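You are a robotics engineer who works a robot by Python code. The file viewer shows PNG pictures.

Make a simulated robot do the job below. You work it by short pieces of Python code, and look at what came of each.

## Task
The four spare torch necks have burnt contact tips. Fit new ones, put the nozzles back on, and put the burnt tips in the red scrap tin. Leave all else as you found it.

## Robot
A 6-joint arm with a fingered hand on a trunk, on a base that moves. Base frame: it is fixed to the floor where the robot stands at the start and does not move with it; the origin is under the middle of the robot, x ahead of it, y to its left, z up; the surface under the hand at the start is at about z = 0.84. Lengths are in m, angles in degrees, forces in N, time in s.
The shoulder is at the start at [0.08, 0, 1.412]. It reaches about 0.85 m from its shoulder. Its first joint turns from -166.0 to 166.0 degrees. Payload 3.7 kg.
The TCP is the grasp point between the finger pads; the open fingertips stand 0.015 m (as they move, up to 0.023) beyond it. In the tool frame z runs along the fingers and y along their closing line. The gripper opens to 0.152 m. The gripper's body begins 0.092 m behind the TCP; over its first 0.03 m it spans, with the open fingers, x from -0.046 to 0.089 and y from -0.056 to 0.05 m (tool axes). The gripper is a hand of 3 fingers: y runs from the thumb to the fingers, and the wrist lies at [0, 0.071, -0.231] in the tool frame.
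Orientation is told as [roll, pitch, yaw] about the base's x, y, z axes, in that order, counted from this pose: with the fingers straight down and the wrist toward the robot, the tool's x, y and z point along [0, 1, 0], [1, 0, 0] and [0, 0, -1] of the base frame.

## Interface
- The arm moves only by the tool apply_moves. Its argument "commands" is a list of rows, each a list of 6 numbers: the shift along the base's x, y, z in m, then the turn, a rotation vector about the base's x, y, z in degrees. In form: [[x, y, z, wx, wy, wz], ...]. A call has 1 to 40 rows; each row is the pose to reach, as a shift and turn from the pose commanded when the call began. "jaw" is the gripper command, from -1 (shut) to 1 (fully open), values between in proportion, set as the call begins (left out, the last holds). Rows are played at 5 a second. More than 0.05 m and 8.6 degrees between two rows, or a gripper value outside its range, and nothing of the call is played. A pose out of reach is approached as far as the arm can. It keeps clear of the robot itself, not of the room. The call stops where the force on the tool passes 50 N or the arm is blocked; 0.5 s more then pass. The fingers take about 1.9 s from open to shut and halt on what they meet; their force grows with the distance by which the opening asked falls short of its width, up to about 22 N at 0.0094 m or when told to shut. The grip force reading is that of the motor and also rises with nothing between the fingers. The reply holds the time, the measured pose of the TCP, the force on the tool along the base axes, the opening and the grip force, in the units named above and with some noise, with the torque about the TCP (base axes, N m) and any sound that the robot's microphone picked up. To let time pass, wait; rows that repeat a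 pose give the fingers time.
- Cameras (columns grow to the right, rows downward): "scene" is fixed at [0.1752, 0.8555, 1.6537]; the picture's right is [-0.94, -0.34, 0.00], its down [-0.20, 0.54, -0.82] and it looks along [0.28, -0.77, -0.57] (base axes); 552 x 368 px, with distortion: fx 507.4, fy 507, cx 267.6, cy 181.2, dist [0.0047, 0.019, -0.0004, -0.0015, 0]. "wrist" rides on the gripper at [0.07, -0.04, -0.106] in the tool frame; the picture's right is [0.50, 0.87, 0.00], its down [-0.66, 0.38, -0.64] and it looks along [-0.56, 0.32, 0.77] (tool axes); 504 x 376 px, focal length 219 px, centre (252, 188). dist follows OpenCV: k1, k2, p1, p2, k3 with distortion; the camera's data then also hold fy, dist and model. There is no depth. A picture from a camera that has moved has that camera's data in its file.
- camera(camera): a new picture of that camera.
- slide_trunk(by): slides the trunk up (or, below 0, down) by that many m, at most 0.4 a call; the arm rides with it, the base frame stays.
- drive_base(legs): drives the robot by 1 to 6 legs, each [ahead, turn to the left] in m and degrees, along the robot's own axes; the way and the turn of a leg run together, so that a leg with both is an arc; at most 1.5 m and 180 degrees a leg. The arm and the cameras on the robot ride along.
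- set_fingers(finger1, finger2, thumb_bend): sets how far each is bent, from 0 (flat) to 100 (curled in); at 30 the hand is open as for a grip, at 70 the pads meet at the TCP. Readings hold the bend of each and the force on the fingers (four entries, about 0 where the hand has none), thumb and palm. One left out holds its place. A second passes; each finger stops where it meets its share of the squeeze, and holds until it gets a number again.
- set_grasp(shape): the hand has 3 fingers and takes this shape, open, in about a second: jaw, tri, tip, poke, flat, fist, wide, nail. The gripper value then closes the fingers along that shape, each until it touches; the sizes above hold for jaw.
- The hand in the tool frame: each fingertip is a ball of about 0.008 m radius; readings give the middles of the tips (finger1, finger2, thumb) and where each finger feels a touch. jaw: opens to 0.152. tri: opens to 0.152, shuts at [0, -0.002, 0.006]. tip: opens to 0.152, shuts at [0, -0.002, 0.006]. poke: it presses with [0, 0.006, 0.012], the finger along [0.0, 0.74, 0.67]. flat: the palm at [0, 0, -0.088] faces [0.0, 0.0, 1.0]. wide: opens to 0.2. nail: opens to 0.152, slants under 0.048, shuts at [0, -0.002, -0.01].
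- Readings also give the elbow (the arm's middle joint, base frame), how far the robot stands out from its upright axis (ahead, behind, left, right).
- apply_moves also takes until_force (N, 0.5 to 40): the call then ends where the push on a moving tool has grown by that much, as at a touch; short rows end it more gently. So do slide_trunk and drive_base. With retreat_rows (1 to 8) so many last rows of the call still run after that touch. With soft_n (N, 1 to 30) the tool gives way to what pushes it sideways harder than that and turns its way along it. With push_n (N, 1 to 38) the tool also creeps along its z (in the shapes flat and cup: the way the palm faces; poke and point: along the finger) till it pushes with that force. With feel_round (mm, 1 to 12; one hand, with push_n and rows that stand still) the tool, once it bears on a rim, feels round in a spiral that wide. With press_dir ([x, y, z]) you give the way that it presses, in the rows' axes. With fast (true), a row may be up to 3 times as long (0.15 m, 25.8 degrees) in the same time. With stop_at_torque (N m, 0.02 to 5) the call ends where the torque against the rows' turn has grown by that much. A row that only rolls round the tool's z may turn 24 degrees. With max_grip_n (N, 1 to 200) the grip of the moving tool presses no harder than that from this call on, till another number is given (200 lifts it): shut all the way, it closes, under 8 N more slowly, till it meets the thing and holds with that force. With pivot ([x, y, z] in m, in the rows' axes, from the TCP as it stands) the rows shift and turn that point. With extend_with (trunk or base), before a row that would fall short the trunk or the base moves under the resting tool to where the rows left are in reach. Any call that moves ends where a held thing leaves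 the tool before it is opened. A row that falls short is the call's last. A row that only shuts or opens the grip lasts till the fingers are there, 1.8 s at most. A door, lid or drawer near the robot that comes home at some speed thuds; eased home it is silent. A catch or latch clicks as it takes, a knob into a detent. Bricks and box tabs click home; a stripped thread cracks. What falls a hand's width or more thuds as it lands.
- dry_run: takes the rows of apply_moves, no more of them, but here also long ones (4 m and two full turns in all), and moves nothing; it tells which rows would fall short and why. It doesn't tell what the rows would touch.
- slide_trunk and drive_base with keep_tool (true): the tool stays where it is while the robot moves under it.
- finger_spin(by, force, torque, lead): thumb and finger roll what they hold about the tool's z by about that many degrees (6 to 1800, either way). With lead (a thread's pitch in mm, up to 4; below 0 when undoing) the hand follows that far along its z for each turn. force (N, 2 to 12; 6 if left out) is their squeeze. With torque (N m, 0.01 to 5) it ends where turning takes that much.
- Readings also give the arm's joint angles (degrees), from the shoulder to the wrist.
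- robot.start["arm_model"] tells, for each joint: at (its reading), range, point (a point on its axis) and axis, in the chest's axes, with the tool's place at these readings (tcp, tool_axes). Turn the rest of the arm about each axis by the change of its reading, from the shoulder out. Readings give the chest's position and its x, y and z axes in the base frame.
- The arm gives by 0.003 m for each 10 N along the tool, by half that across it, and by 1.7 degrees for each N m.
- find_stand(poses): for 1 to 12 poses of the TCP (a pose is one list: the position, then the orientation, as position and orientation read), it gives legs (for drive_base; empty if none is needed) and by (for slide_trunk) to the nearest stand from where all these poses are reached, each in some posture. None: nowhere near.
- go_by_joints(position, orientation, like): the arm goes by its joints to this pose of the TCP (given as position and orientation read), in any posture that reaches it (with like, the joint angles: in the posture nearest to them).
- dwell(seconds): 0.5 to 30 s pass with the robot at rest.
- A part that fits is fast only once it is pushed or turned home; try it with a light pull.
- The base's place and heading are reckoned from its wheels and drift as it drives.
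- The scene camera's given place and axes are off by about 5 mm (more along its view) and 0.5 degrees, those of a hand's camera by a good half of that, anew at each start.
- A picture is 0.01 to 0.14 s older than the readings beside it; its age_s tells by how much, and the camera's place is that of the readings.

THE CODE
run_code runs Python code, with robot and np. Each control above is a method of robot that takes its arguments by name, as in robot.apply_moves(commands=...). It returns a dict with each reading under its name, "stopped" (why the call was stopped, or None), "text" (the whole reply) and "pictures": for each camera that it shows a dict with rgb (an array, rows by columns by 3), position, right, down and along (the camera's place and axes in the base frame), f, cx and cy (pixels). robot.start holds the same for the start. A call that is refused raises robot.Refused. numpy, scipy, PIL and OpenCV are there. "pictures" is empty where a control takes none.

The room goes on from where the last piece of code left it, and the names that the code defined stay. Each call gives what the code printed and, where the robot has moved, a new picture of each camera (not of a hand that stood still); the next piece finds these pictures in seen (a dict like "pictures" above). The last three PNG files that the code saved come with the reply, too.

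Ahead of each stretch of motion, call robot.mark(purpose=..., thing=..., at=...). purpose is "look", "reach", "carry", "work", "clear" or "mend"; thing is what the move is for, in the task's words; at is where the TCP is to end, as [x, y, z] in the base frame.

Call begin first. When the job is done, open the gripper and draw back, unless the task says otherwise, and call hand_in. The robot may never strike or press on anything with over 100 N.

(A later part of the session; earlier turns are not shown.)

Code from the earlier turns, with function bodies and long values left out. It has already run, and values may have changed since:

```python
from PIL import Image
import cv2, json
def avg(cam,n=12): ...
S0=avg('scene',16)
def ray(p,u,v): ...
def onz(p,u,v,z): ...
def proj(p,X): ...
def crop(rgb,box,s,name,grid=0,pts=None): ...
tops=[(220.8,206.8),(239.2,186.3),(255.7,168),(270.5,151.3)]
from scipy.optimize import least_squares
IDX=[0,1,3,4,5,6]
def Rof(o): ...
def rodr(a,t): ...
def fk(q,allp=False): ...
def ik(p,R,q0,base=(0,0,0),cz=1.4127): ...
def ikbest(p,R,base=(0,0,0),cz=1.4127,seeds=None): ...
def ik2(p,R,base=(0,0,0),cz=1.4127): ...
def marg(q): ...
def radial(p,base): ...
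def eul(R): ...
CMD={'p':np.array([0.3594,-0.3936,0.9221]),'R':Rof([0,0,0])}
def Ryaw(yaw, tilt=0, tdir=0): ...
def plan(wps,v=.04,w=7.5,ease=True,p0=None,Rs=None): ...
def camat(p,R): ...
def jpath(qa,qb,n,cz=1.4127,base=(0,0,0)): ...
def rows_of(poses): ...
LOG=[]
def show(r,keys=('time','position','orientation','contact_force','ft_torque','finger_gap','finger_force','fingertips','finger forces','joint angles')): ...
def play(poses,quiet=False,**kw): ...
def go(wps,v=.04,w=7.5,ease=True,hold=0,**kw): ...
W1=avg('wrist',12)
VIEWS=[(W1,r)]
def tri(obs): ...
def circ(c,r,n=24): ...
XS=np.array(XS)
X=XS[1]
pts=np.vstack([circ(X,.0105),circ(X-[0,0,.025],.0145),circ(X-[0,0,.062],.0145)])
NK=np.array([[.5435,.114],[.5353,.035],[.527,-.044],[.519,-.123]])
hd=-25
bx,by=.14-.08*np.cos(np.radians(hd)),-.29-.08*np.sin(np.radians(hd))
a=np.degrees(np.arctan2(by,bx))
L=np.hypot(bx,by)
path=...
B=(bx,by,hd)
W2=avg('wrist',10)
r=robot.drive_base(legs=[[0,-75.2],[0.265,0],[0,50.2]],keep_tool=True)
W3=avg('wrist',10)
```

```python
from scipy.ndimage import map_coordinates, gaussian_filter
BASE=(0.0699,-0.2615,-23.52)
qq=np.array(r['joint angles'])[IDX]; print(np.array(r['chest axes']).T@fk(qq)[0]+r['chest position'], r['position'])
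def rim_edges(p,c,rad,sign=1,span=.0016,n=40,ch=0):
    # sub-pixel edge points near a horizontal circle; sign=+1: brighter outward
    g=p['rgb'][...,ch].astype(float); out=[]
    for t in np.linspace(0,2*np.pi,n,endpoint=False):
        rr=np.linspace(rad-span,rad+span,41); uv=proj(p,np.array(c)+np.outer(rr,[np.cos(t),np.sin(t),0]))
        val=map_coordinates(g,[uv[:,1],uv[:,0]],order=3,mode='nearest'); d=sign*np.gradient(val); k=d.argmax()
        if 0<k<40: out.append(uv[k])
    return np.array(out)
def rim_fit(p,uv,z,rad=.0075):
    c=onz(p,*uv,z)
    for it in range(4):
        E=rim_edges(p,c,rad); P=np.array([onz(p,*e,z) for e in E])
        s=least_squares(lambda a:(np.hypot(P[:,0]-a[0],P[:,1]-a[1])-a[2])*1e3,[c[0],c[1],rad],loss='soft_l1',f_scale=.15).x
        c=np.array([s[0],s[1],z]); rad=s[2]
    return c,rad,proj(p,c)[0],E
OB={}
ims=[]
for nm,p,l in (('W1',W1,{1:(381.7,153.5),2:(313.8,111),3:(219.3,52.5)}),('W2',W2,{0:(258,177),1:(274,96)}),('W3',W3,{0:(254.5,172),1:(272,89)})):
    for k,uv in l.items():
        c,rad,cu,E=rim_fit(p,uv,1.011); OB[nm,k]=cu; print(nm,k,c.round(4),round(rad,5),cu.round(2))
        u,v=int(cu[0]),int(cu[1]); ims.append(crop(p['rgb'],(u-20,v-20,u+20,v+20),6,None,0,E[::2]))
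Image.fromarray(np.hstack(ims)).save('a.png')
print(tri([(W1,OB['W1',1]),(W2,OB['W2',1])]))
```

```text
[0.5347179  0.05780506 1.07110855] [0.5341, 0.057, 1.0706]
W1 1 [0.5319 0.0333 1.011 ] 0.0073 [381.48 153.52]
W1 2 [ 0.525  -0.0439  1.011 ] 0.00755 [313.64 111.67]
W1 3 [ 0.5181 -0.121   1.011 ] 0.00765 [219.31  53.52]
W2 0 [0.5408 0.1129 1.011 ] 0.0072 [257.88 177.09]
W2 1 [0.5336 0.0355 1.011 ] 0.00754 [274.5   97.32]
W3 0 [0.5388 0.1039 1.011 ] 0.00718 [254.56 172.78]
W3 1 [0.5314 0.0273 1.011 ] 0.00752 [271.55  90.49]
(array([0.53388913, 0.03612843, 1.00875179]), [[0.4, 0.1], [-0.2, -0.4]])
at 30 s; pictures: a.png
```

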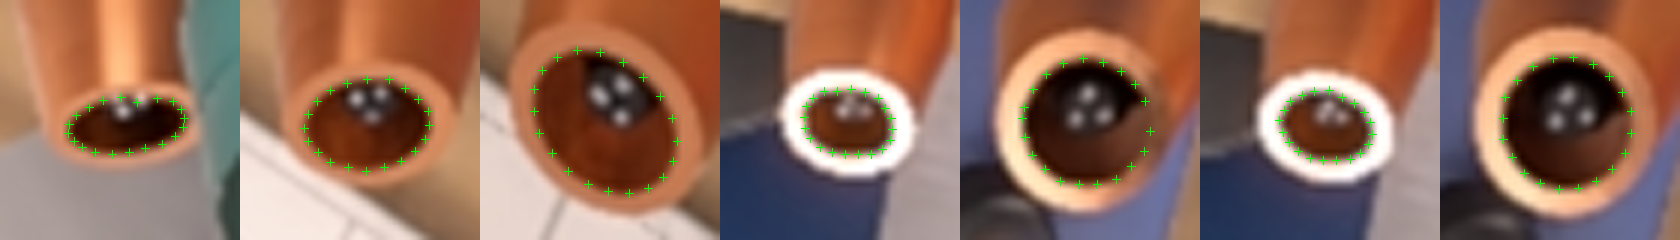

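```python
def jaw_of(g): return float(np.clip(-1+2*g/.152,-1,1))
robot.mark(purpose="reach",thing="nozzle of the first torch neck",at=[0.539,0.106,0.98])
r=robot.set_grasp(shape='tip'); show(r)
r=go([((.539,.106,1.035),Ryaw(180))],jaw=jaw_of(.06),hold=1)
W4=avg('wrist',10); VIEWS.append((W4,r))
uv=proj(W4,[.539,.106,1.009])[0]; print(uv)
c,rad,cu,E=rim_fit(W4,uv,1.009); print(c,rad,cu); OB['W4',0]=cu
print(tri([(W3,OB['W3',0]),(W4,cu)]))
crop(W4['rgb'],(150,60,360,290),4,'a.png',0,E[::2])
```

```text
stopped: None | time=31.0 position=[0.5343, 0.0567, 1.0706] orientation=[-7.4, 6.4, 152.8] contact_force=[0.2, -0.4, -0.6] ft_torque=[0.03, -0.02, -0.01] finger_gap=0.1455 finger_force=0.1 fingertips=[[0.0731, 0.0418, 0.0077], [-0.0729, 0.0425, 0.0066], [-0.0002, -0.0832, 0.0063]] finger forces=[0.0, 0.0, 0.1, 0.0, 0.0, 0.0] joint angles=[-75.1, 38.1, 0.0, 87.9, -45.0, -102.0, -118.5]
stopped: None | time=33.0 position=[0.5393, 0.1056, 1.0337] orientation=[0.2, 0.3, 179.7] contact_force=[-0.6, -0.7, -0.6] ft_torque=[-0.01, 0.0, 0.0] finger_gap=0.0627 finger_force=0.0 fingertips=[[0.032, 0.0179, 0.0059], [-0.0307, 0.0177, 0.0058], [-0.0006, -0.0427, 0.0063]] finger forces=[0.1, 0.0, 0.0, 0.0, 0.0, 0.0] joint angles=[-74.5, 43.9, 0.0, 70.4, -30.3, -86.8, -134.8]
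   extra: {"joints allow a turn about the tool's z of": [60.0, -30.0]}
[254.24992403 153.35686602]
[0.54064612 0.10819152 1.009     ] 0.007653538077140598 [250.65900817 154.68891458]
(array([0.53936474, 0.1106367 , 1.00353536]), [[0.2, 0.4], [-0.1, -0.7]])
at 33 s; pictures: scene, wrist, a.png
```

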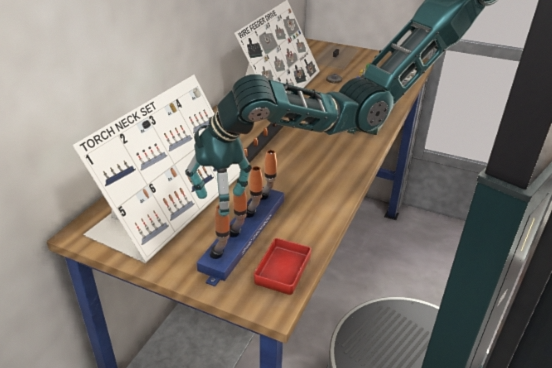

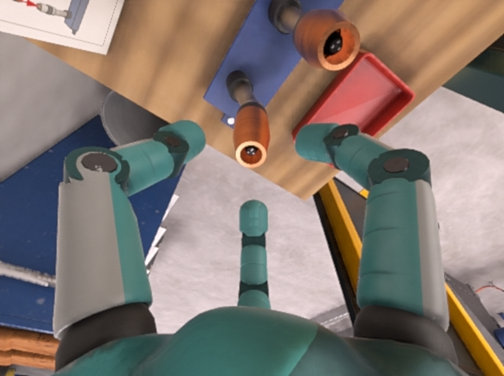

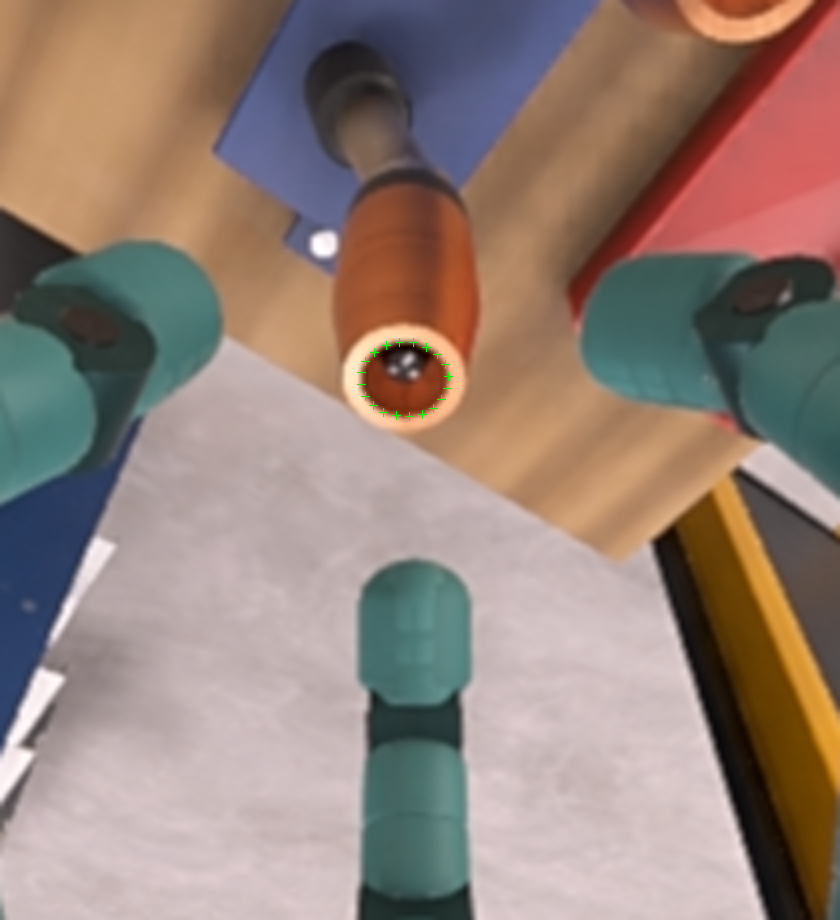

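```python
c,rad,cu,E=rim_fit(W4,(334,44),1.008); print(c,rad,cu); OB['W4',1]=cu
print(tri([(W3,OB['W3',1]),(W4,cu)]))
r=go([((.540,.109,.978),Ryaw(180))],v=.03,jaw=jaw_of(.05))
W5=avg('wrist',8); VIEWS.append((W5,r))
uv=proj(W5,[.540,.109,1.007])[0]; c,rad,cu,E=rim_fit(W5,uv,1.007); print(c,rad,cu); OB['W5',0]=cu
print(tri([(W4,OB['W4',0]),(W5,cu)]))
crop(W5['rgb'],(150,100,360,310),4,'a.png',0,E[::2])
```

```text
[0.53707246 0.03101283 1.008     ] 0.005991476089462501 [330.60070586  44.38726256]
(array([0.53291569, 0.03123724, 0.99753521]), [[-0.9, -1.2], [0.3, 2.2]])
stopped: None | time=34.2 position=[0.5398, 0.1104, 0.9781] orientation=[0.2, 0.2, 179.7] contact_force=[-0.1, 0.8, 0.4] ft_torque=[0.02, 0.0, 0.03] finger_gap=0.0491 finger_force=0.1 fingertips=[[0.0289, 0.0148, 0.0059], [-0.0277, 0.016, 0.0059], [-0.0003, -0.0326, 0.0065]] finger forces=[0.1, 0.1, 0.0, 0.0, 0.0, 0.1] joint angles=[-74.7, 42.3, 0.0, 60.7, -31.2, -77.3, -128.8]
   extra: {"joints allow a turn about the tool's z of": [40.0, -30.0]}
[0.54059279 0.10838189 1.007     ] 0.007772277021074079 [254.60749888 209.28112254]
(array([0.53933146, 0.11055844, 1.00452574]), [[0.0, -0.0], [-0.0, 0.0]])
at 34 s; pictures: scene, wrist, a.png
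```

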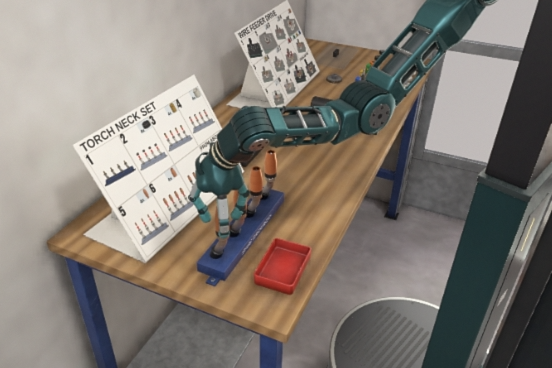

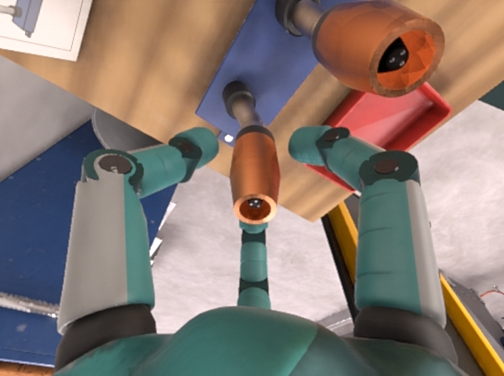

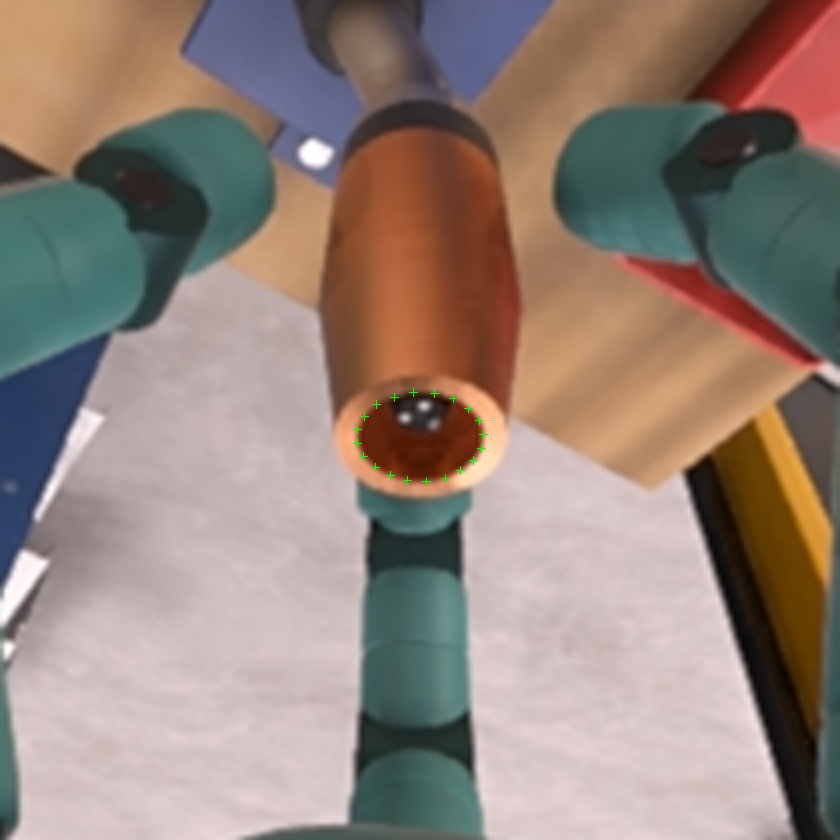

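```python
def here(): return (CMD['p'].copy(),CMD['R'].copy())
def tipcenter(r):
    F=np.array(r['fingertips']); A=2*(F[1:,:2]-F[0,:2]); b=(F[1:,:2]**2).sum(1)-(F[0,:2]**2).sum(); c=np.linalg.solve(A,b)
    ct=np.r_[c,F[:,2].mean()]
    return ct,np.linalg.norm(F[0,:2]-c),np.array(r['position'])+Rof(r['orientation'])@ct
r=play([here()]*2,jaw=-1,max_grip_n=20); print(r['text']); print(tipcenter(r))
W6=avg('wrist',8)
c,rad,cu,E=rim_fit(W6,cu,1.0045); print(c,rad,cu)
robot.mark(purpose="work",thing="nozzle of the first torch neck",at=[0.54,0.11,0.99])
p,R=here()
r=play([(p+[0,0,.002*i],R) for i in range(1,7)],until_force=12); print(r['text']); print(tipcenter(r))
W7=avg('wrist',8)
Image.fromarray(np.hstack([crop(w['rgb'],(170,80,340,260),4,None) for w in (W6,W7)])).save('a.png')
```

```text
stopped: None | time=36.4 position=[0.5401, 0.1103, 0.978] orientation=[0.2, 0.3, 179.8] contact_force=[1.2, -0.4, 0.3] ft_torque=[-0.02, -0.07, 0.07] finger_gap=0.0254 finger_force=20.0 fingertips=[[0.0193, 0.0113, 0.0061], [-0.0165, 0.0093, 0.005], [0.0003, -0.0197, 0.006]] finger forces=[17.8, 16.7, 0.0, 0.0, 19.9, 0.0] joint angles=[-74.7, 42.2, 0.0, 61.0, -31.2, -77.3, -128.9]
   extra: {'mean force': [0.27, -0.05, 0.0], 'touch': [[0.0154, 0.0098, 0.0058], [-0.0119, 0.0059, 0.0047], [0.0008, -0.0144, 0.0057]], "joints allow a turn about the tool's z of": [40.0, -30.0]}
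time: 36.4
position: [0.5401, 0.1103, 0.978]
orientation: [0.2, 0.3, 179.8]
contact_force: [1.2, -0.4, 0.3]
mean force: [0.27, -0.05, 0.0]
ft_torque: [-0.02, -0.07, 0.07]
finger_gap: 0.0254
finger_force: 20.0
shape: tip
bend: [63.0, 65.0, 63.0]
finger forces: [17.8, 16.7, 0.0, 0.0, 19.9, 0.0]
fingertips: [[0.0193, 0.0113, 0.0061], [-0.0165, 0.0093, 0.005], [0.0003, -0.0197, 0.006]]
touch: [[0.0154, 0.0098, 0.0058], [-0.0119, 0.0059, 0.0047], [0.0008, -0.0144, 0.0057]]
joint angles: [-74.7, 42.2, 0.0, 61.0, -31.2, -77.3, -128.9]
elbow: [0.3017, -0.0939, 1.1787]
joints allow a turn about the tool's z of: [40.0, -30.0]
trunk travel left (down, up): [-0.772, 0.068]
robot x, y, heading: [0.0759, -0.263, -23.6]
stands out: [0.373, 0.268, 0.581, 0.304]
chest position: [0.0702, -0.2608, 1.4125]
chest axes: [[0.9167, -0.3997, -0.0003], [0.3997, 0.9167, -0.0005], [0.0005, 0.0004, 1.0]]
(array([0.00194096, 0.00061683, 0.0057    ]), np.float64(0.020382992641291613), array([0.53950615, 0.10834122, 0.97230366]))
[0.53901805 0.11049361 1.0045    ] 0.008031118862693778 [255.4659906  209.63463679]
stopped: None | time=38.1 position=[0.5419, 0.1088, 0.9901] orientation=[0.1, 0.0, 179.9] contact_force=[0.3, 0.3, -1.2] ft_torque=[0.0, -0.01, -0.01] finger_gap=0.0255 finger_force=19.8 fingertips=[[0.0193, 0.0113, 0.0061], [-0.0165, 0.0093, 0.005], [0.0003, -0.0197, 0.006]] finger forces=[17.9, 17.6, 0.0, 0.1, 19.9, 0.0] joint angles=[-74.5, 42.7, 0.0, 62.8, -30.7, -79.4, -130.2]
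   extra: {'touch': [[0.0146, 0.0084, 0.0063], [-0.0125, 0.0059, 0.005], [0.0016, -0.0148, 0.0052]], "joints allow a turn about the tool's z of": [50.0, -30.0], 'heard': 'pop'}
time: 38.1
position: [0.5419, 0.1088, 0.9901]
orientation: [0.1, 0.0, 179.9]
contact_force: [0.3, 0.3, -1.2]
ft_torque: [0.0, -0.01, -0.01]
finger_gap: 0.0255
finger_force: 19.8
shape: tip
bend: [63.0, 65.0, 63.0]
finger forces: [17.9, 17.6, 0.0, 0.1, 19.9, 0.0]
fingertips: [[0.0193, 0.0113, 0.0061], [-0.0165, 0.0093, 0.005], [0.0003, -0.0197, 0.006]]
touch: [[0.0146, 0.0084, 0.0063], [-0.0125, 0.0059, 0.005], [0.0016, -0.0148, 0.0052]]
joint angles: [-74.5, 42.7, 0.0, 62.8, -30.7, -79.4, -130.2]
elbow: [0.3068, -0.0931, 1.1855]
joints allow a turn about the tool's z of: [50.0, -30.0]
trunk travel left (down, up): [-0.772, 0.068]
robot x, y, heading: [0.0759, -0.263, -23.6]
stands out: [0.374, 0.268, 0.581, 0.304]
chest position: [0.0703, -0.2606, 1.4126]
chest axes: [[0.9167, -0.3996, -0.0003], [0.3996, 0.9167, -0.0007], [0.0006, 0.0005, 1.0]]
heard: pop
(array([0.00194096, 0.00061683, 0.0057    ]), np.float64(0.020382992641291613), array([0.54127976, 0.10685017, 0.9844034 ]))
at 38 s; pictures: scene, wrist, a.png
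```

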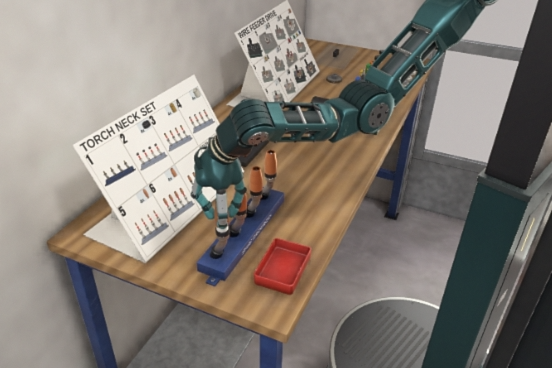

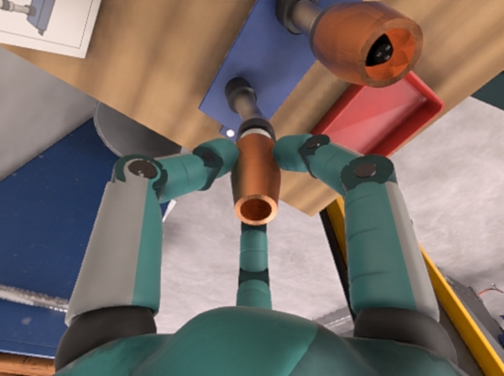

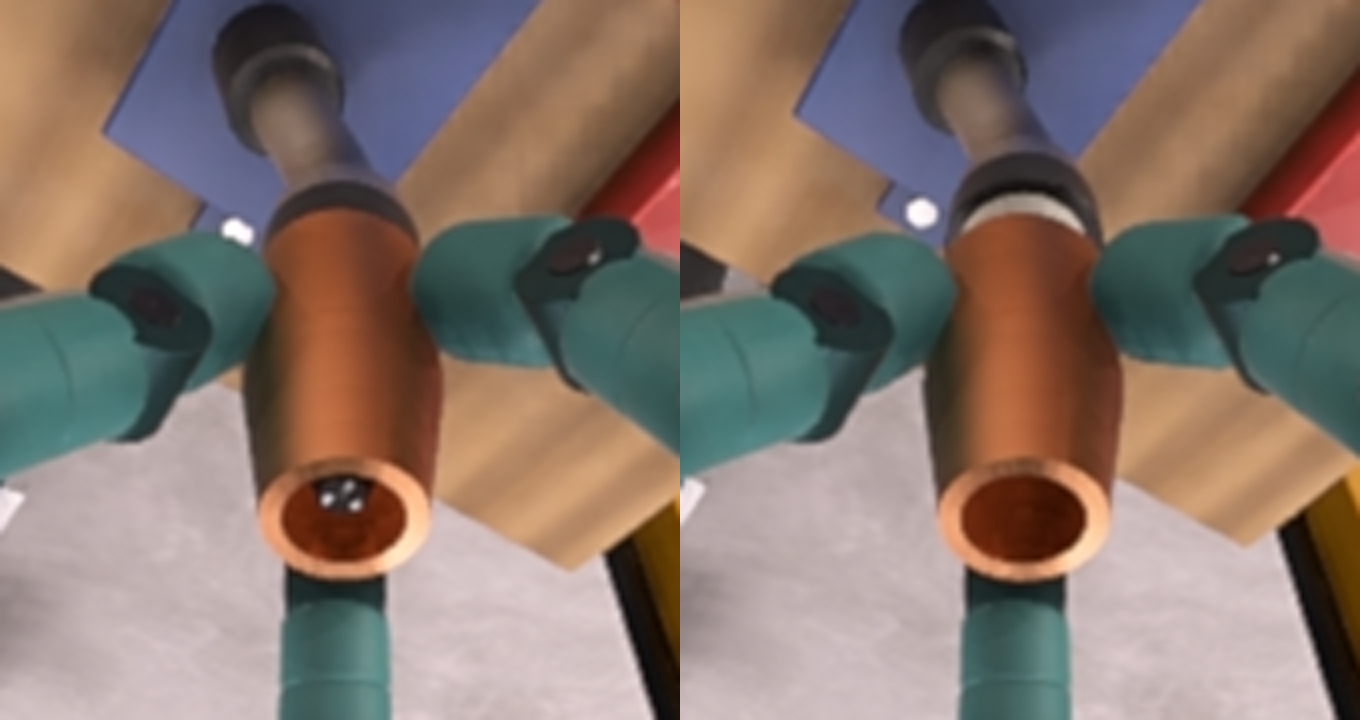

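```python
GRIP1=dict(p=np.array([.5401,.1103,.978]),tips=r['fingertips'])
robot.mark(purpose="carry",thing="nozzle of the first torch neck",at=[0.40,-0.075,0.872])
p,R=here()
r=go([(p+[-.001,.001,.012],R),(p+[-.001,.001,.06],R)],v=.02)
W8=avg('wrist',8); S8=avg('scene',8)
crop(W8['rgb'],(190,60,320,240),6,'a.png',10)
crop(S8['rgb'],(195,160,265,265),9,'b.png',10)
```

```text
stopped: None | time=39.8 position=[0.5396, 0.1096, 1.0509] orientation=[0.1, -0.1, 179.9] contact_force=[0.4, 0.0, -0.8] ft_torque=[0.01, -0.01, -0.01] finger_gap=0.0255 finger_force=20.0 fingertips=[[0.0193, 0.0113, 0.0061], [-0.0165, 0.0093, 0.005], [0.0003, -0.0197, 0.006]] finger forces=[17.9, 17.4, 0.0, 0.0, 19.9, 0.0] joint angles=[-74.6, 45.5, 0.0, 70.6, -30.1, -88.6, -135.5]
   extra: {'touch': [[0.0143, 0.0092, 0.0055], [-0.0116, 0.0068, 0.0045], [-0.0001, -0.0153, 0.0052]], "joints allow a turn about the tool's z of": [60.0, -30.0]}
at 40 s; pictures: scene, wrist, a.png, b.png
```

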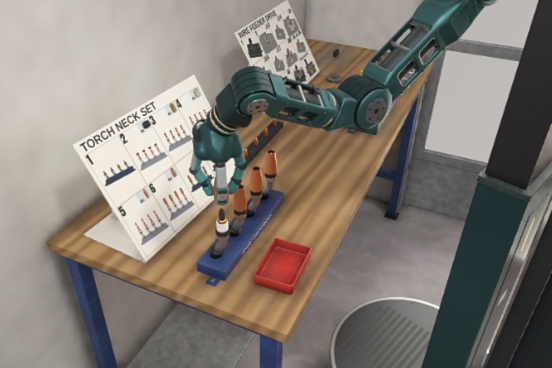

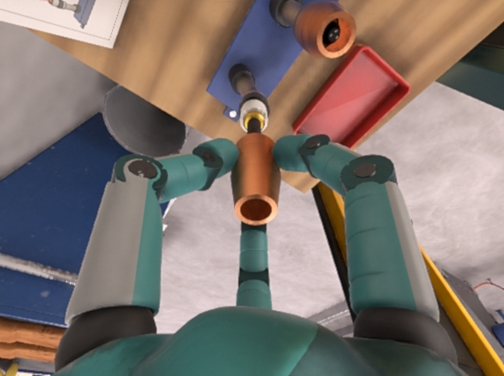

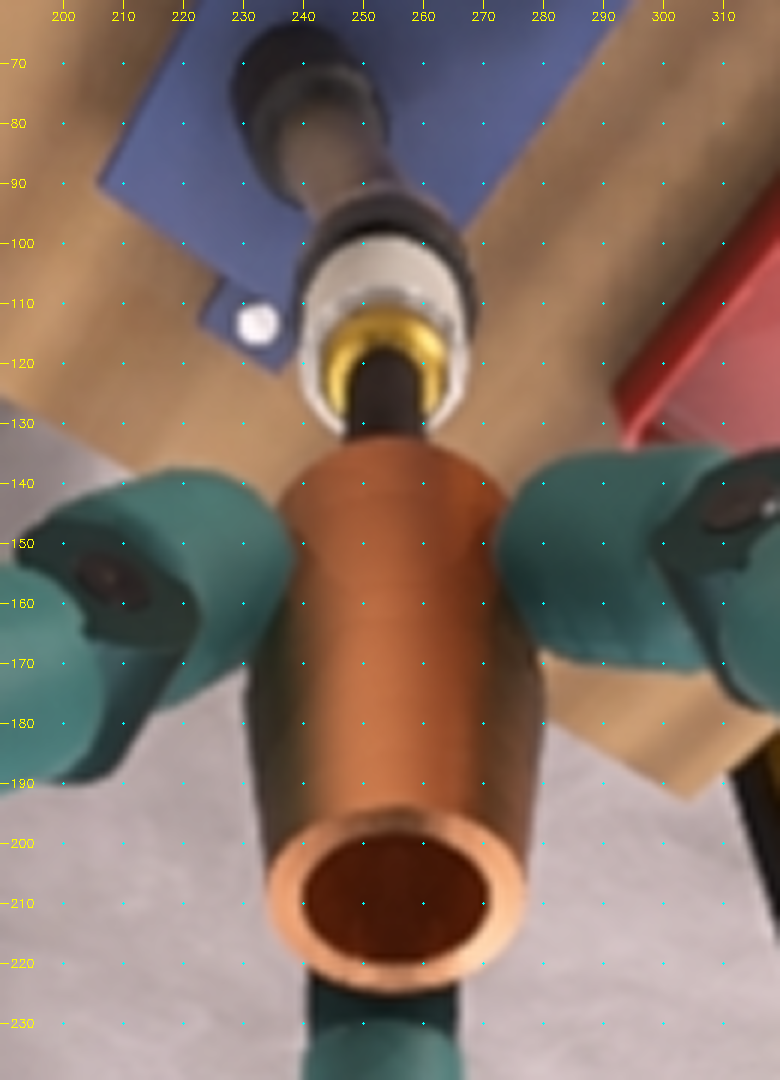

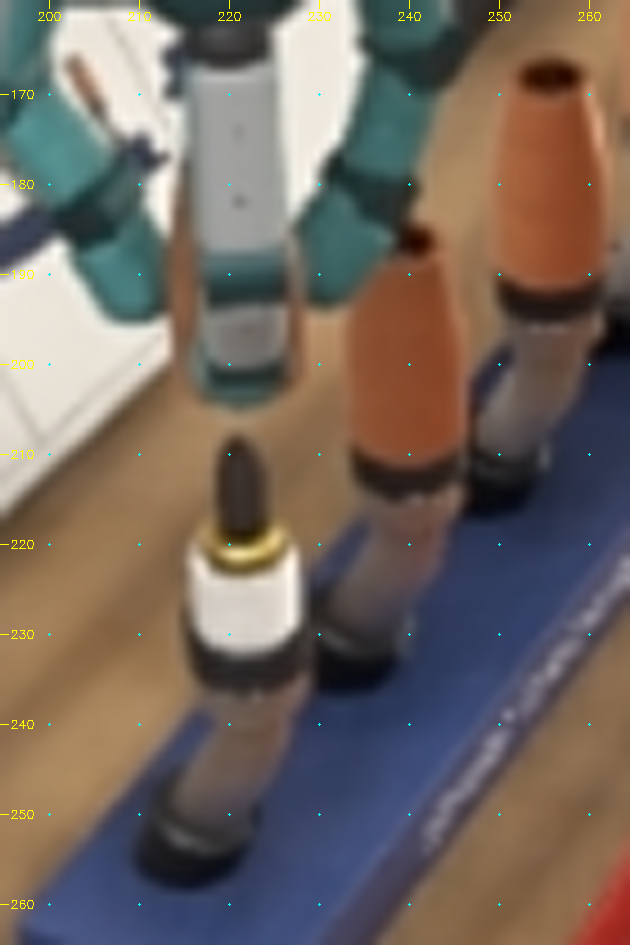

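```python
PARK=np.array([.405,-.075])
r=go([((.475,.04,1.035),Ryaw(177)),((.415,-.055,.95),Ryaw(172)),((*PARK,.888),Ryaw(170))],v=.045)
W9=avg('wrist',8); VIEWS.append((W9,r))
p,R=here()
r=play([(p-[0,0,.003*i],R) for i in range(1,10)],until_force=2.5)
W10=avg('wrist',8)
crop(W10['rgb'],(170,80,340,260),4,'a.png')
```

```text
stopped: None | time=42.1 position=[0.4057, -0.0744, 0.8881] orientation=[0.0, -0.1, 170.1] contact_force=[-0.5, 0.3, -1.4] ft_torque=[-0.03, 0.02, 0.0] finger_gap=0.0257 finger_force=20.1 fingertips=[[0.0193, 0.0113, 0.0061], [-0.0163, 0.009, 0.0067], [0.0001, -0.0189, 0.0043]] finger forces=[17.6, 17.1, 0.1, 0.0, 21.1, 0.0] joint angles=[-73.7, 1.1, 0.0, 107.1, -33.8, -86.3, -124.5]
   extra: {'touch': [[0.0143, 0.0085, 0.0067], [-0.0125, 0.0057, 0.0048], [0.0011, -0.0151, 0.0049]], "joints allow a turn about the tool's z of": [50.0, -40.0]}
stopped: stopped in row 9: the force on the tool changed by as much as was asked; the commanded pose now lies on the row's line, as far along as the tool got | time=44.7 position=[0.4049, -0.075, 0.8654] orientation=[0.0, -0.1, 170.2] contact_force=[0.0, -0.4, 0.4] ft_torque=[-0.03, -0.01, -0.02] finger_gap=0.0255 finger_force=20.5 fingertips=[[0.0193, 0.0113, 0.0061], [-0.0162, 0.0093, 0.0053], [0.0001, -0.0189, 0.0043]] finger forces=[18.0, 18.2, 0.1, 0.1, 21.0, 0.0] joint angles=[-73.8, 0.6, 0.0, 102.5, -34.2, -82.0, -121.5]
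   extra: {'touch': [[0.0143, 0.0093, 0.0056], [-0.0118, 0.0058, 0.0045], [0.0008, -0.0139, 0.0054]], "joints allow a turn about the tool's z of": [50.0, -40.0], 'stopped in row 9': "the force on the tool changed by as much as was asked; the commanded pose now lies on the row's line, as far along as the tool got"}
at 45 s; pictures: scene, wrist, a.png
```

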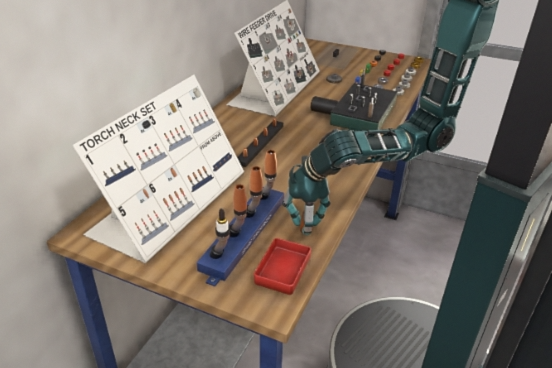

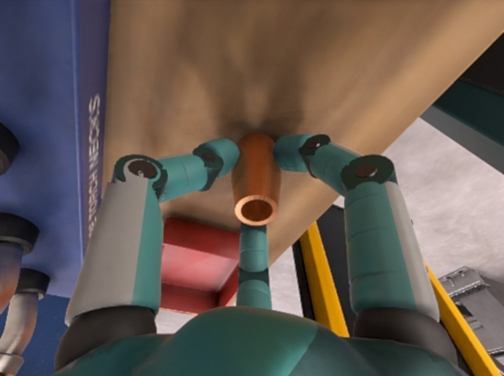

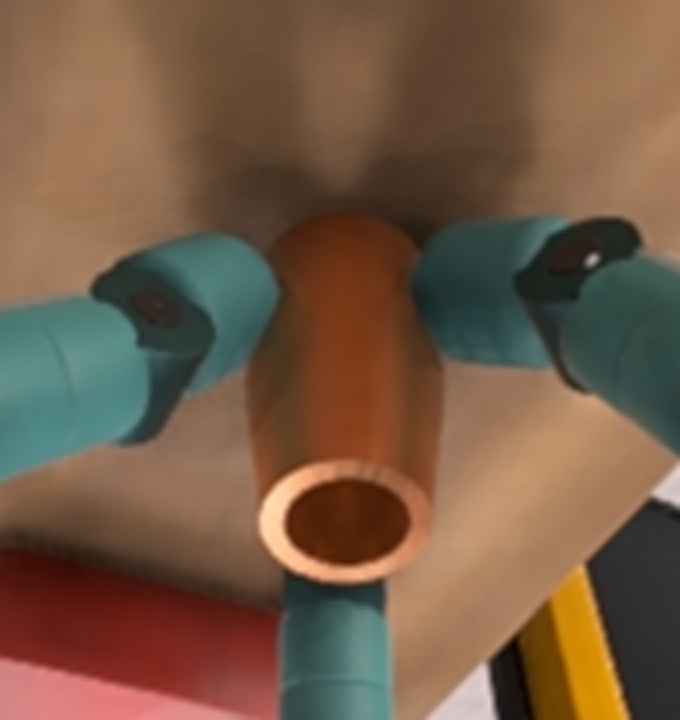

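```python
SET=dict(p=np.array(r['position']),R=Rof(r['orientation']))
N=np.array([[.5395,.1097],[.5315,.0305],[.5235,-.049],[.5155,-.1285]])
robot.mark(purpose="clear",thing="nozzle of the first torch neck",at=[.405,-.075,.92])
p,R=here()
rows,ps,Rm=plan([(p+[0,0,.05],R)],v=.03)
r=play([(p,R)]+list(zip(ps,Rm)),jaw=jaw_of(.048))
W11=avg('wrist',6); VIEWS.append((W11,r))
c,rad,cu,E=rim_fit(W11,proj(W11,[*PARK,.892])[0],.892); print(c,rad)
robot.mark(purpose="reach",thing="burnt tip of the first torch neck",at=[*N[0],.989])
r=go([((.44,0.0,1.0),Ryaw(174)),((.50,.08,1.04),Ryaw(178)),((*N[0],1.028),Ryaw(180))],v=.045,jaw=jaw_of(.032),hold=1)
W12=avg('wrist',10); VIEWS.append((W12,r))
crop(W11['rgb'],(170,80,340,260),4,'b.png',0,E[::2])
crop(W12['rgb'],(205,80,305,200),8,'a.png',10,proj(W12,np.vstack([circ([*N[0],.9725],.0058,12),[*N[0],1.0]])))
```

```text
stopped: None | time=47.6 position=[0.4057, -0.0761, 0.913] orientation=[0.0, -0.1, 170.2] contact_force=[-0.8, -1.2, -0.2] ft_torque=[-0.05, 0.0, 0.0] finger_gap=0.0491 finger_force=0.0 fingertips=[[0.0281, 0.0159, 0.0058], [-0.0279, 0.0168, 0.0053], [0.0, -0.0325, 0.0059]] finger forces=[0.1, 0.1, 0.0, 0.0, 0.0, 0.0] joint angles=[-73.5, 1.9, 0.0, 111.6, -33.7, -90.5, -127.6]
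   extra: {"joints allow a turn about the tool's z of": [40.0, -40.0]}
[ 0.40233683 -0.07381713  0.892     ] 0.00796690297420309
stopped: None | time=50.1 position=[0.5378, 0.1103, 1.0271] orientation=[0.2, 0.1, 179.6] contact_force=[0.7, 0.0, 0.0] ft_torque=[0.01, -0.01, 0.01] finger_gap=0.032 finger_force=0.0 fingertips=[[0.0211, 0.0122, 0.0065], [-0.0217, 0.0121, 0.0059], [-0.0005, -0.0236, 0.0067]] finger forces=[0.1, 0.1, 0.1, 0.0, 0.0, 0.1] joint angles=[-75.0, 44.1, 0.0, 68.0, -30.7, -85.4, -133.2]
   extra: {"joints allow a turn about the tool's z of": [60.0, -30.0]}
at 50 s; pictures: scene, wrist, b.png, a.png
```

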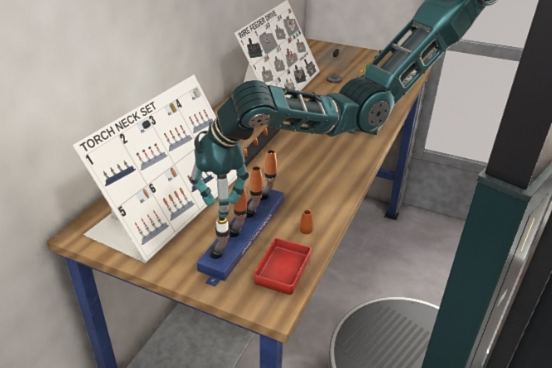

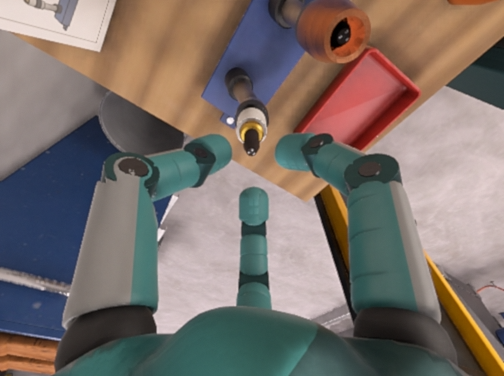

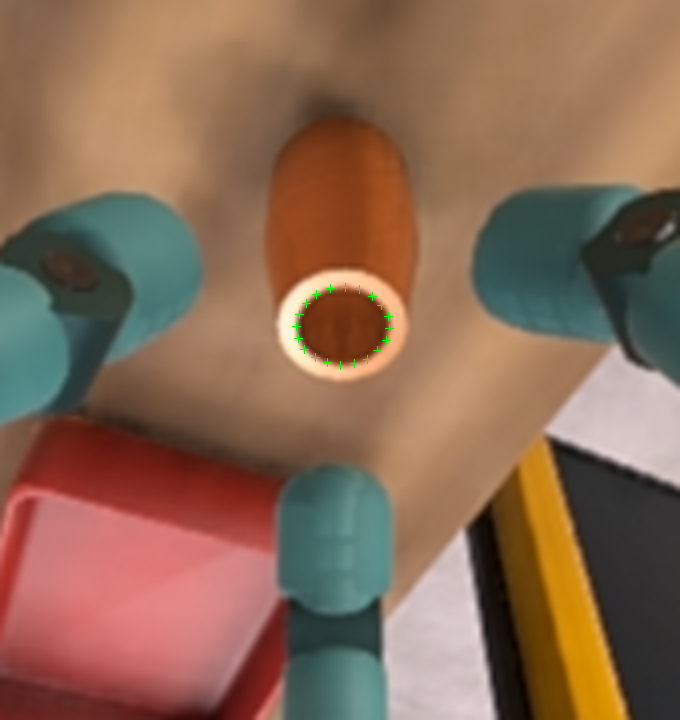

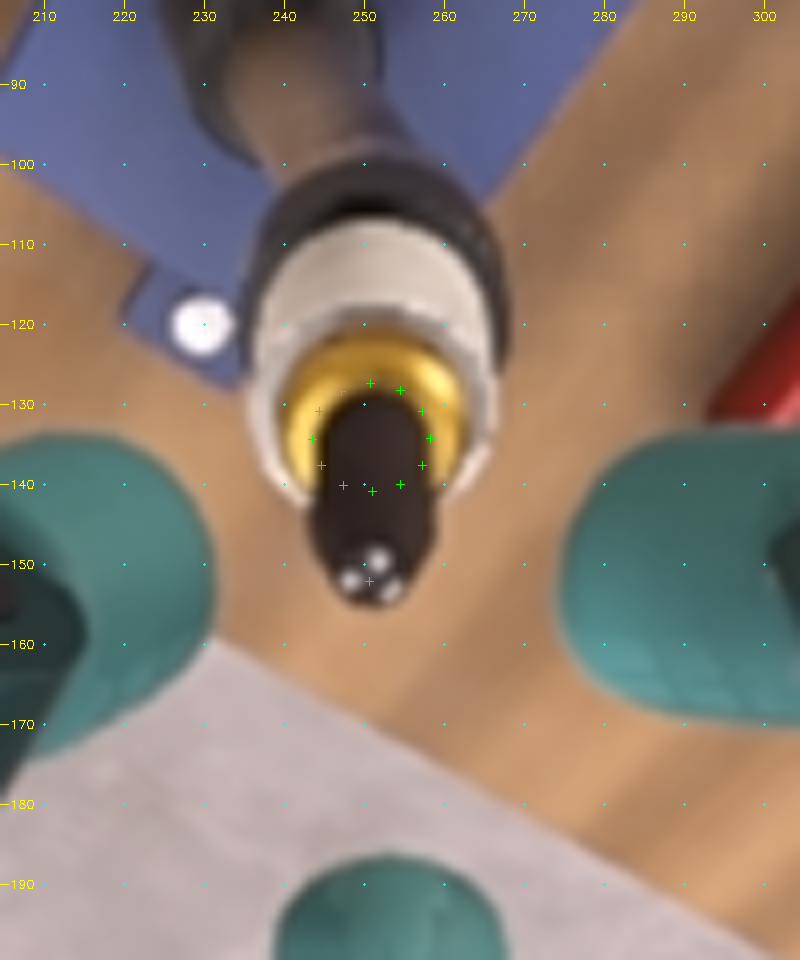

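```python
def sync(r,k=1.0):
    CMD['p']=CMD['p']+k*(np.array(r['position'])-CMD['p'])
sync(r,.7)
r=go([((*N[0],.990),Ryaw(180))],v=.025,jaw=jaw_of(.022),hold=1)
W13=avg('wrist',8); VIEWS.append((W13,r))
robot.mark(purpose="work",thing="burnt tip of the first torch neck",at=[*N[0],.997])
r=robot.finger_spin(by=-1080,force=8,lead=-1.25); LOG.append(r); print(r['text']); print(tipcenter(r))
W14=avg('wrist',8)
Image.fromarray(np.hstack([crop(w['rgb'],(205,110,305,230),7,None,10) for w in (W13,W14)])).save('a.png')
```

```text
stopped: None | time=51.6 position=[0.541, 0.1091, 0.9882] orientation=[0.1, 0.1, 179.6] contact_force=[1.9, 0.4, -0.2] ft_torque=[0.03, 0.01, -0.03] finger_gap=0.0216 finger_force=0.1 fingertips=[[0.0171, 0.01, 0.0062], [-0.0177, 0.0093, 0.0056], [0.0008, -0.0191, 0.0057]] finger forces=[0.1, 0.1, 0.0, 0.0, 0.0, 0.0] joint angles=[-74.7, 42.8, 0.0, 62.2, -31.0, -79.2, -129.8]
   extra: {"joints allow a turn about the tool's z of": [40.0, -30.0]}
time: 78.2
position: [0.5405, 0.1089, 0.9961]
orientation: [0.8, -0.3, -170.4]
contact_force: [-0.3, 0.4, -0.7]
ft_torque: [-0.01, 0.02, 0.01]
finger_gap: 0.0083
finger_force: 5.2
shape: tip
bend: [68.0, 69.0, 67.0]
finger forces: [6.5, 4.9, 0.1, 0.0, 5.6, 0.0]
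fingertips: [[0.0105, 0.0061, 0.0059], [-0.0089, 0.005, 0.006], [0.0006, -0.013, 0.0062]]
touch: [[0.0058, 0.0034, 0.0063], [-0.0037, 0.0023, 0.0065], [0.001, -0.0072, 0.0051]]
joint angles: [-73.9, 41.6, 0.0, 66.6, -25.9, -77.6, -141.0]
elbow: [0.3027, -0.0989, 1.1807]
trunk travel left (down, up): [-0.772, 0.068]
robot x, y, heading: [0.0759, -0.263, -23.6]
stands out: [0.382, 0.268, 0.58, 0.304]
chest position: [0.0693, -0.2608, 1.411]
chest axes: [[0.9167, -0.3997, 0.0], [0.3997, 0.9167, -0.0002], [0.0001, 0.0001, 1.0]]
fingers rolled: -110.0
strokes: 3
stopped: it has come off its thread and is still held
(array([ 0.00118193, -0.00118592,  0.00603333]), np.float64(0.011828399853124488), array([0.54184938, 0.10784419, 0.99007763]))
at 78 s; pictures: scene, wrist, a.png
```

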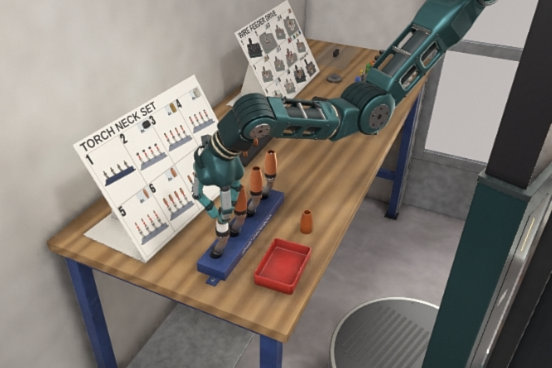

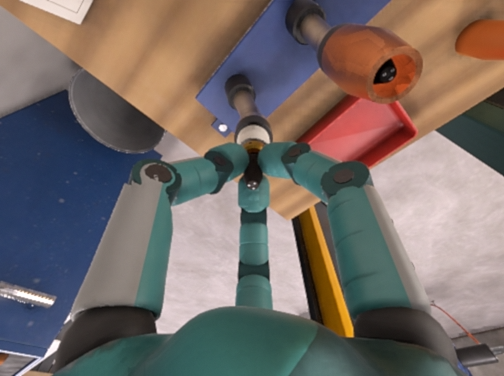

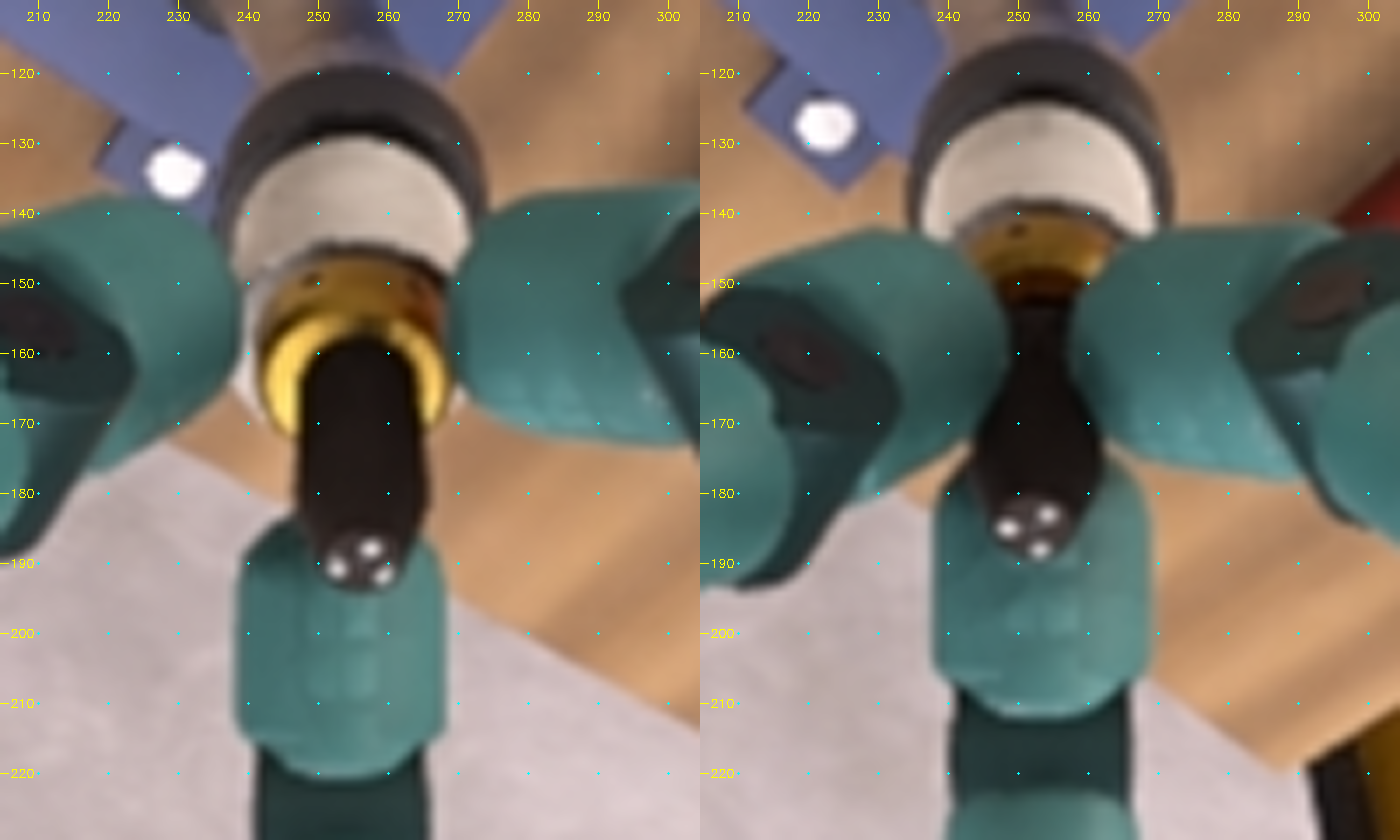

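```python
def resync(r): CMD['p'],CMD['R']=np.array(r['position']),Rof(r['orientation'])
resync(r)
robot.mark(purpose="carry",thing="burnt tip of the first torch neck",at=[.42,.065,.885])
p,R=here()
r=play([(p+[0,0,z],R) for z in (.003,.007,.012,.018,.024)],until_force=4)
W15=avg('wrist',8); S15=avg('scene',8)
crop(W15['rgb'],(205,90,305,230),7,'a.png',10)
crop(S15['rgb'],(200,180,250,245),12,'b.png',10)
```

```text
stopped: None | time=79.7 position=[0.5395, 0.1095, 1.0226] orientation=[0.8, -0.3, -170.4] contact_force=[0.3, 0.2, -0.5] ft_torque=[0.0, -0.01, 0.0] finger_gap=0.0086 finger_force=14.3 fingertips=[[0.0103, 0.0061, 0.0065], [-0.0078, 0.005, 0.005], [-0.0003, -0.0122, 0.0052]] finger forces=[13.0, 11.2, 0.0, 0.1, 12.7, 0.0] joint angles=[-73.9, 42.7, 0.0, 69.9, -25.6, -81.6, -142.9]
   extra: {'touch': [[0.0057, 0.0034, 0.0057], [-0.0039, 0.0012, 0.0066], [0.0013, -0.0068, 0.005]], "joints allow a turn about the tool's z of": [60.0, -20.0]}
at 80 s; pictures: scene, wrist, a.png, b.png
```

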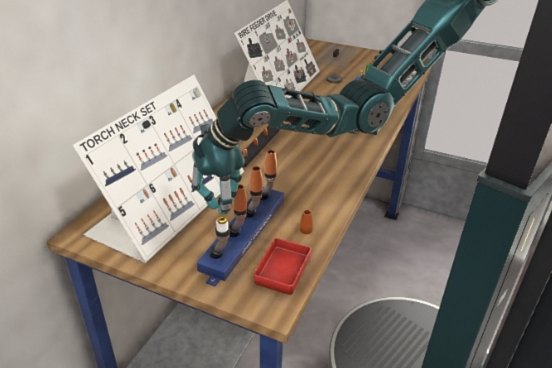

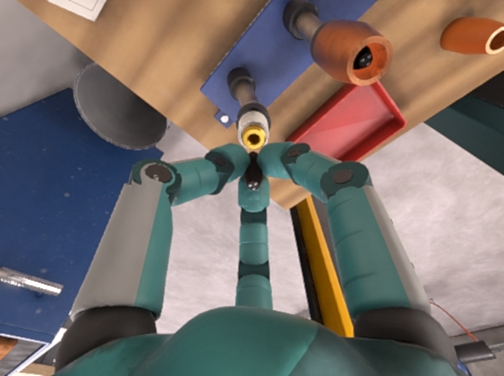

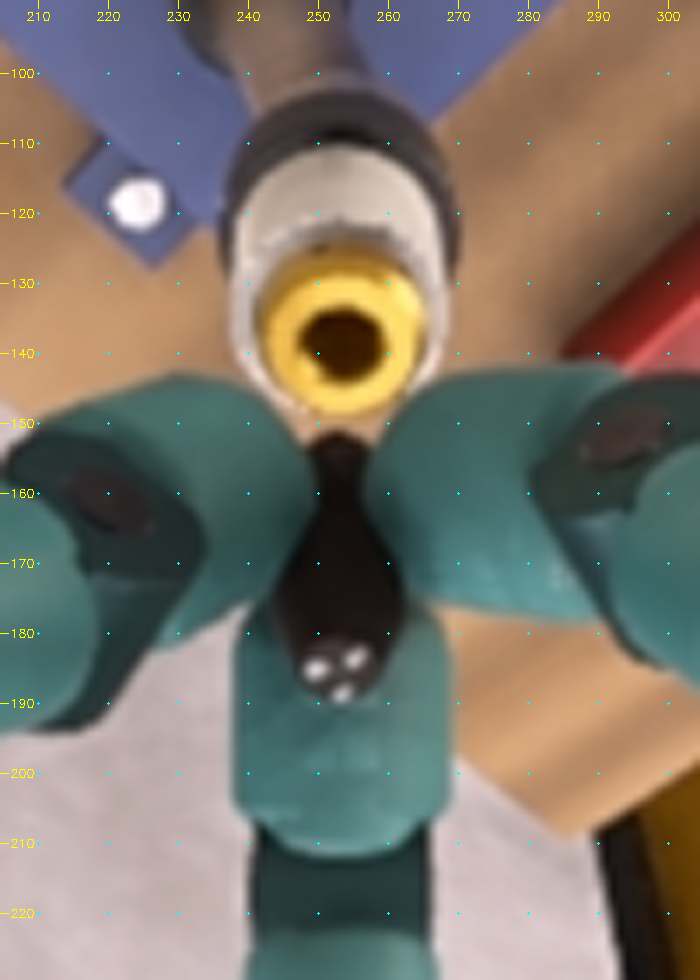

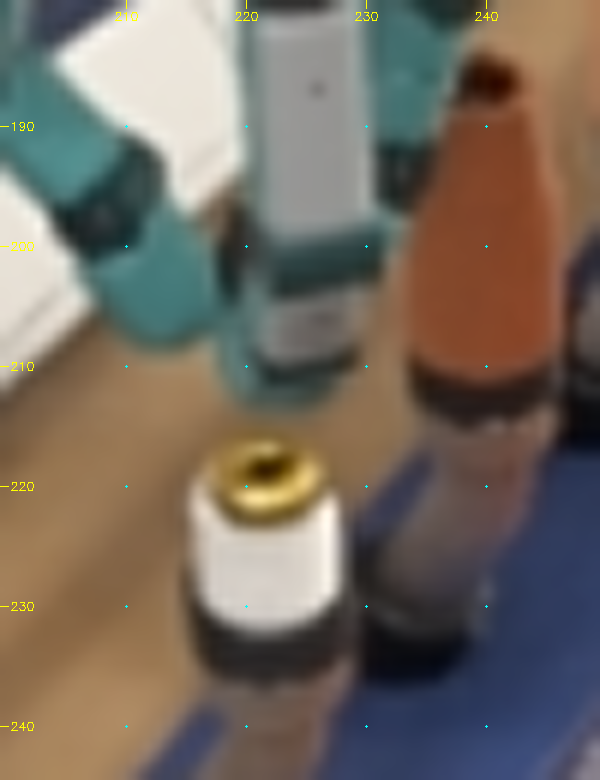

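```python
VIEWS.append((W15,r))
c,rad,cu,E=rim_fit(W15,(253.3,138.7),.9735,.0045); print('bore',c,rad,cu); OB['W15','h0']=cu
print('tin',[onz(W3,*uv,.862).round(3) for uv in ((355,31),(437,43),(325,135))])
TIN=np.array([.412,.072])
r=go([((.49,.105,1.015),Ryaw(187)),((.425,.098,.94),Ryaw(184)),((.414,.096,.877),Ryaw(183))],v=.045)
W16=avg('wrist',4)
robot.mark(purpose="clear",thing="burnt tip of the first torch neck",at=[.414,.096,.93])
p,R=here()
r=play([(p,R),(p+[0,0,.006],R),(p+[0,0,.025],R),(p+[0.004,-.004,.055],R)],jaw=jaw_of(.03))
W17=avg('wrist',4)
Image.fromarray(np.hstack([crop(w['rgb'],(130,40,380,260),3,None) for w in (W16,W17)])).save('a.png')
```

```text
bore [0.53898275 0.10909685 0.9735    ] 0.004711393293147865 [253.5402308  138.94709795]
tin [array([0.456, 0.007, 0.862]), array([0.368, 0.011, 0.862]), array([0.453, 0.135, 0.862])]
stopped: None | time=81.6 position=[0.4124, 0.0966, 0.8771] orientation=[0.0, 0.1, -176.8] contact_force=[-0.1, 0.8, 0.2] ft_torque=[0.01, -0.01, -0.01] finger_gap=0.0085 finger_force=14.1 fingertips=[[0.0103, 0.0061, 0.0065], [-0.0078, 0.005, 0.005], [0.0002, -0.0122, 0.0056]] finger forces=[14.0, 12.6, 0.1, 0.0, 12.9, 0.0] joint angles=[-86.4, 23.8, 0.0, 72.7, -34.9, -76.2, -118.1]
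   extra: {'touch': [[0.006, 0.0028, 0.0064], [-0.004, 0.0026, 0.0053], [0.0007, -0.0069, 0.0056]], "joints allow a turn about the tool's z of": [80.0, -40.0]}
stopped: None | time=83.6 position=[0.4182, 0.0934, 0.9348] orientation=[-0.2, 0.2, -176.7] contact_force=[0.5, 0.7, -0.7] ft_torque=[-0.01, -0.03, -0.01] finger_gap=0.0305 finger_force=0.1 fingertips=[[0.0202, 0.0117, 0.0065], [-0.0198, 0.0114, 0.0055], [-0.0006, -0.0233, 0.0059]] finger forces=[0.0, 0.0, 0.0, 0.0, 0.0, 0.0] joint angles=[-85.5, 24.4, 0.0, 84.1, -33.5, -85.6, -125.5]
   extra: {"joints allow a turn about the tool's z of": [60.0, -40.0]}
at 84 s; pictures: scene, wrist, a.png
```

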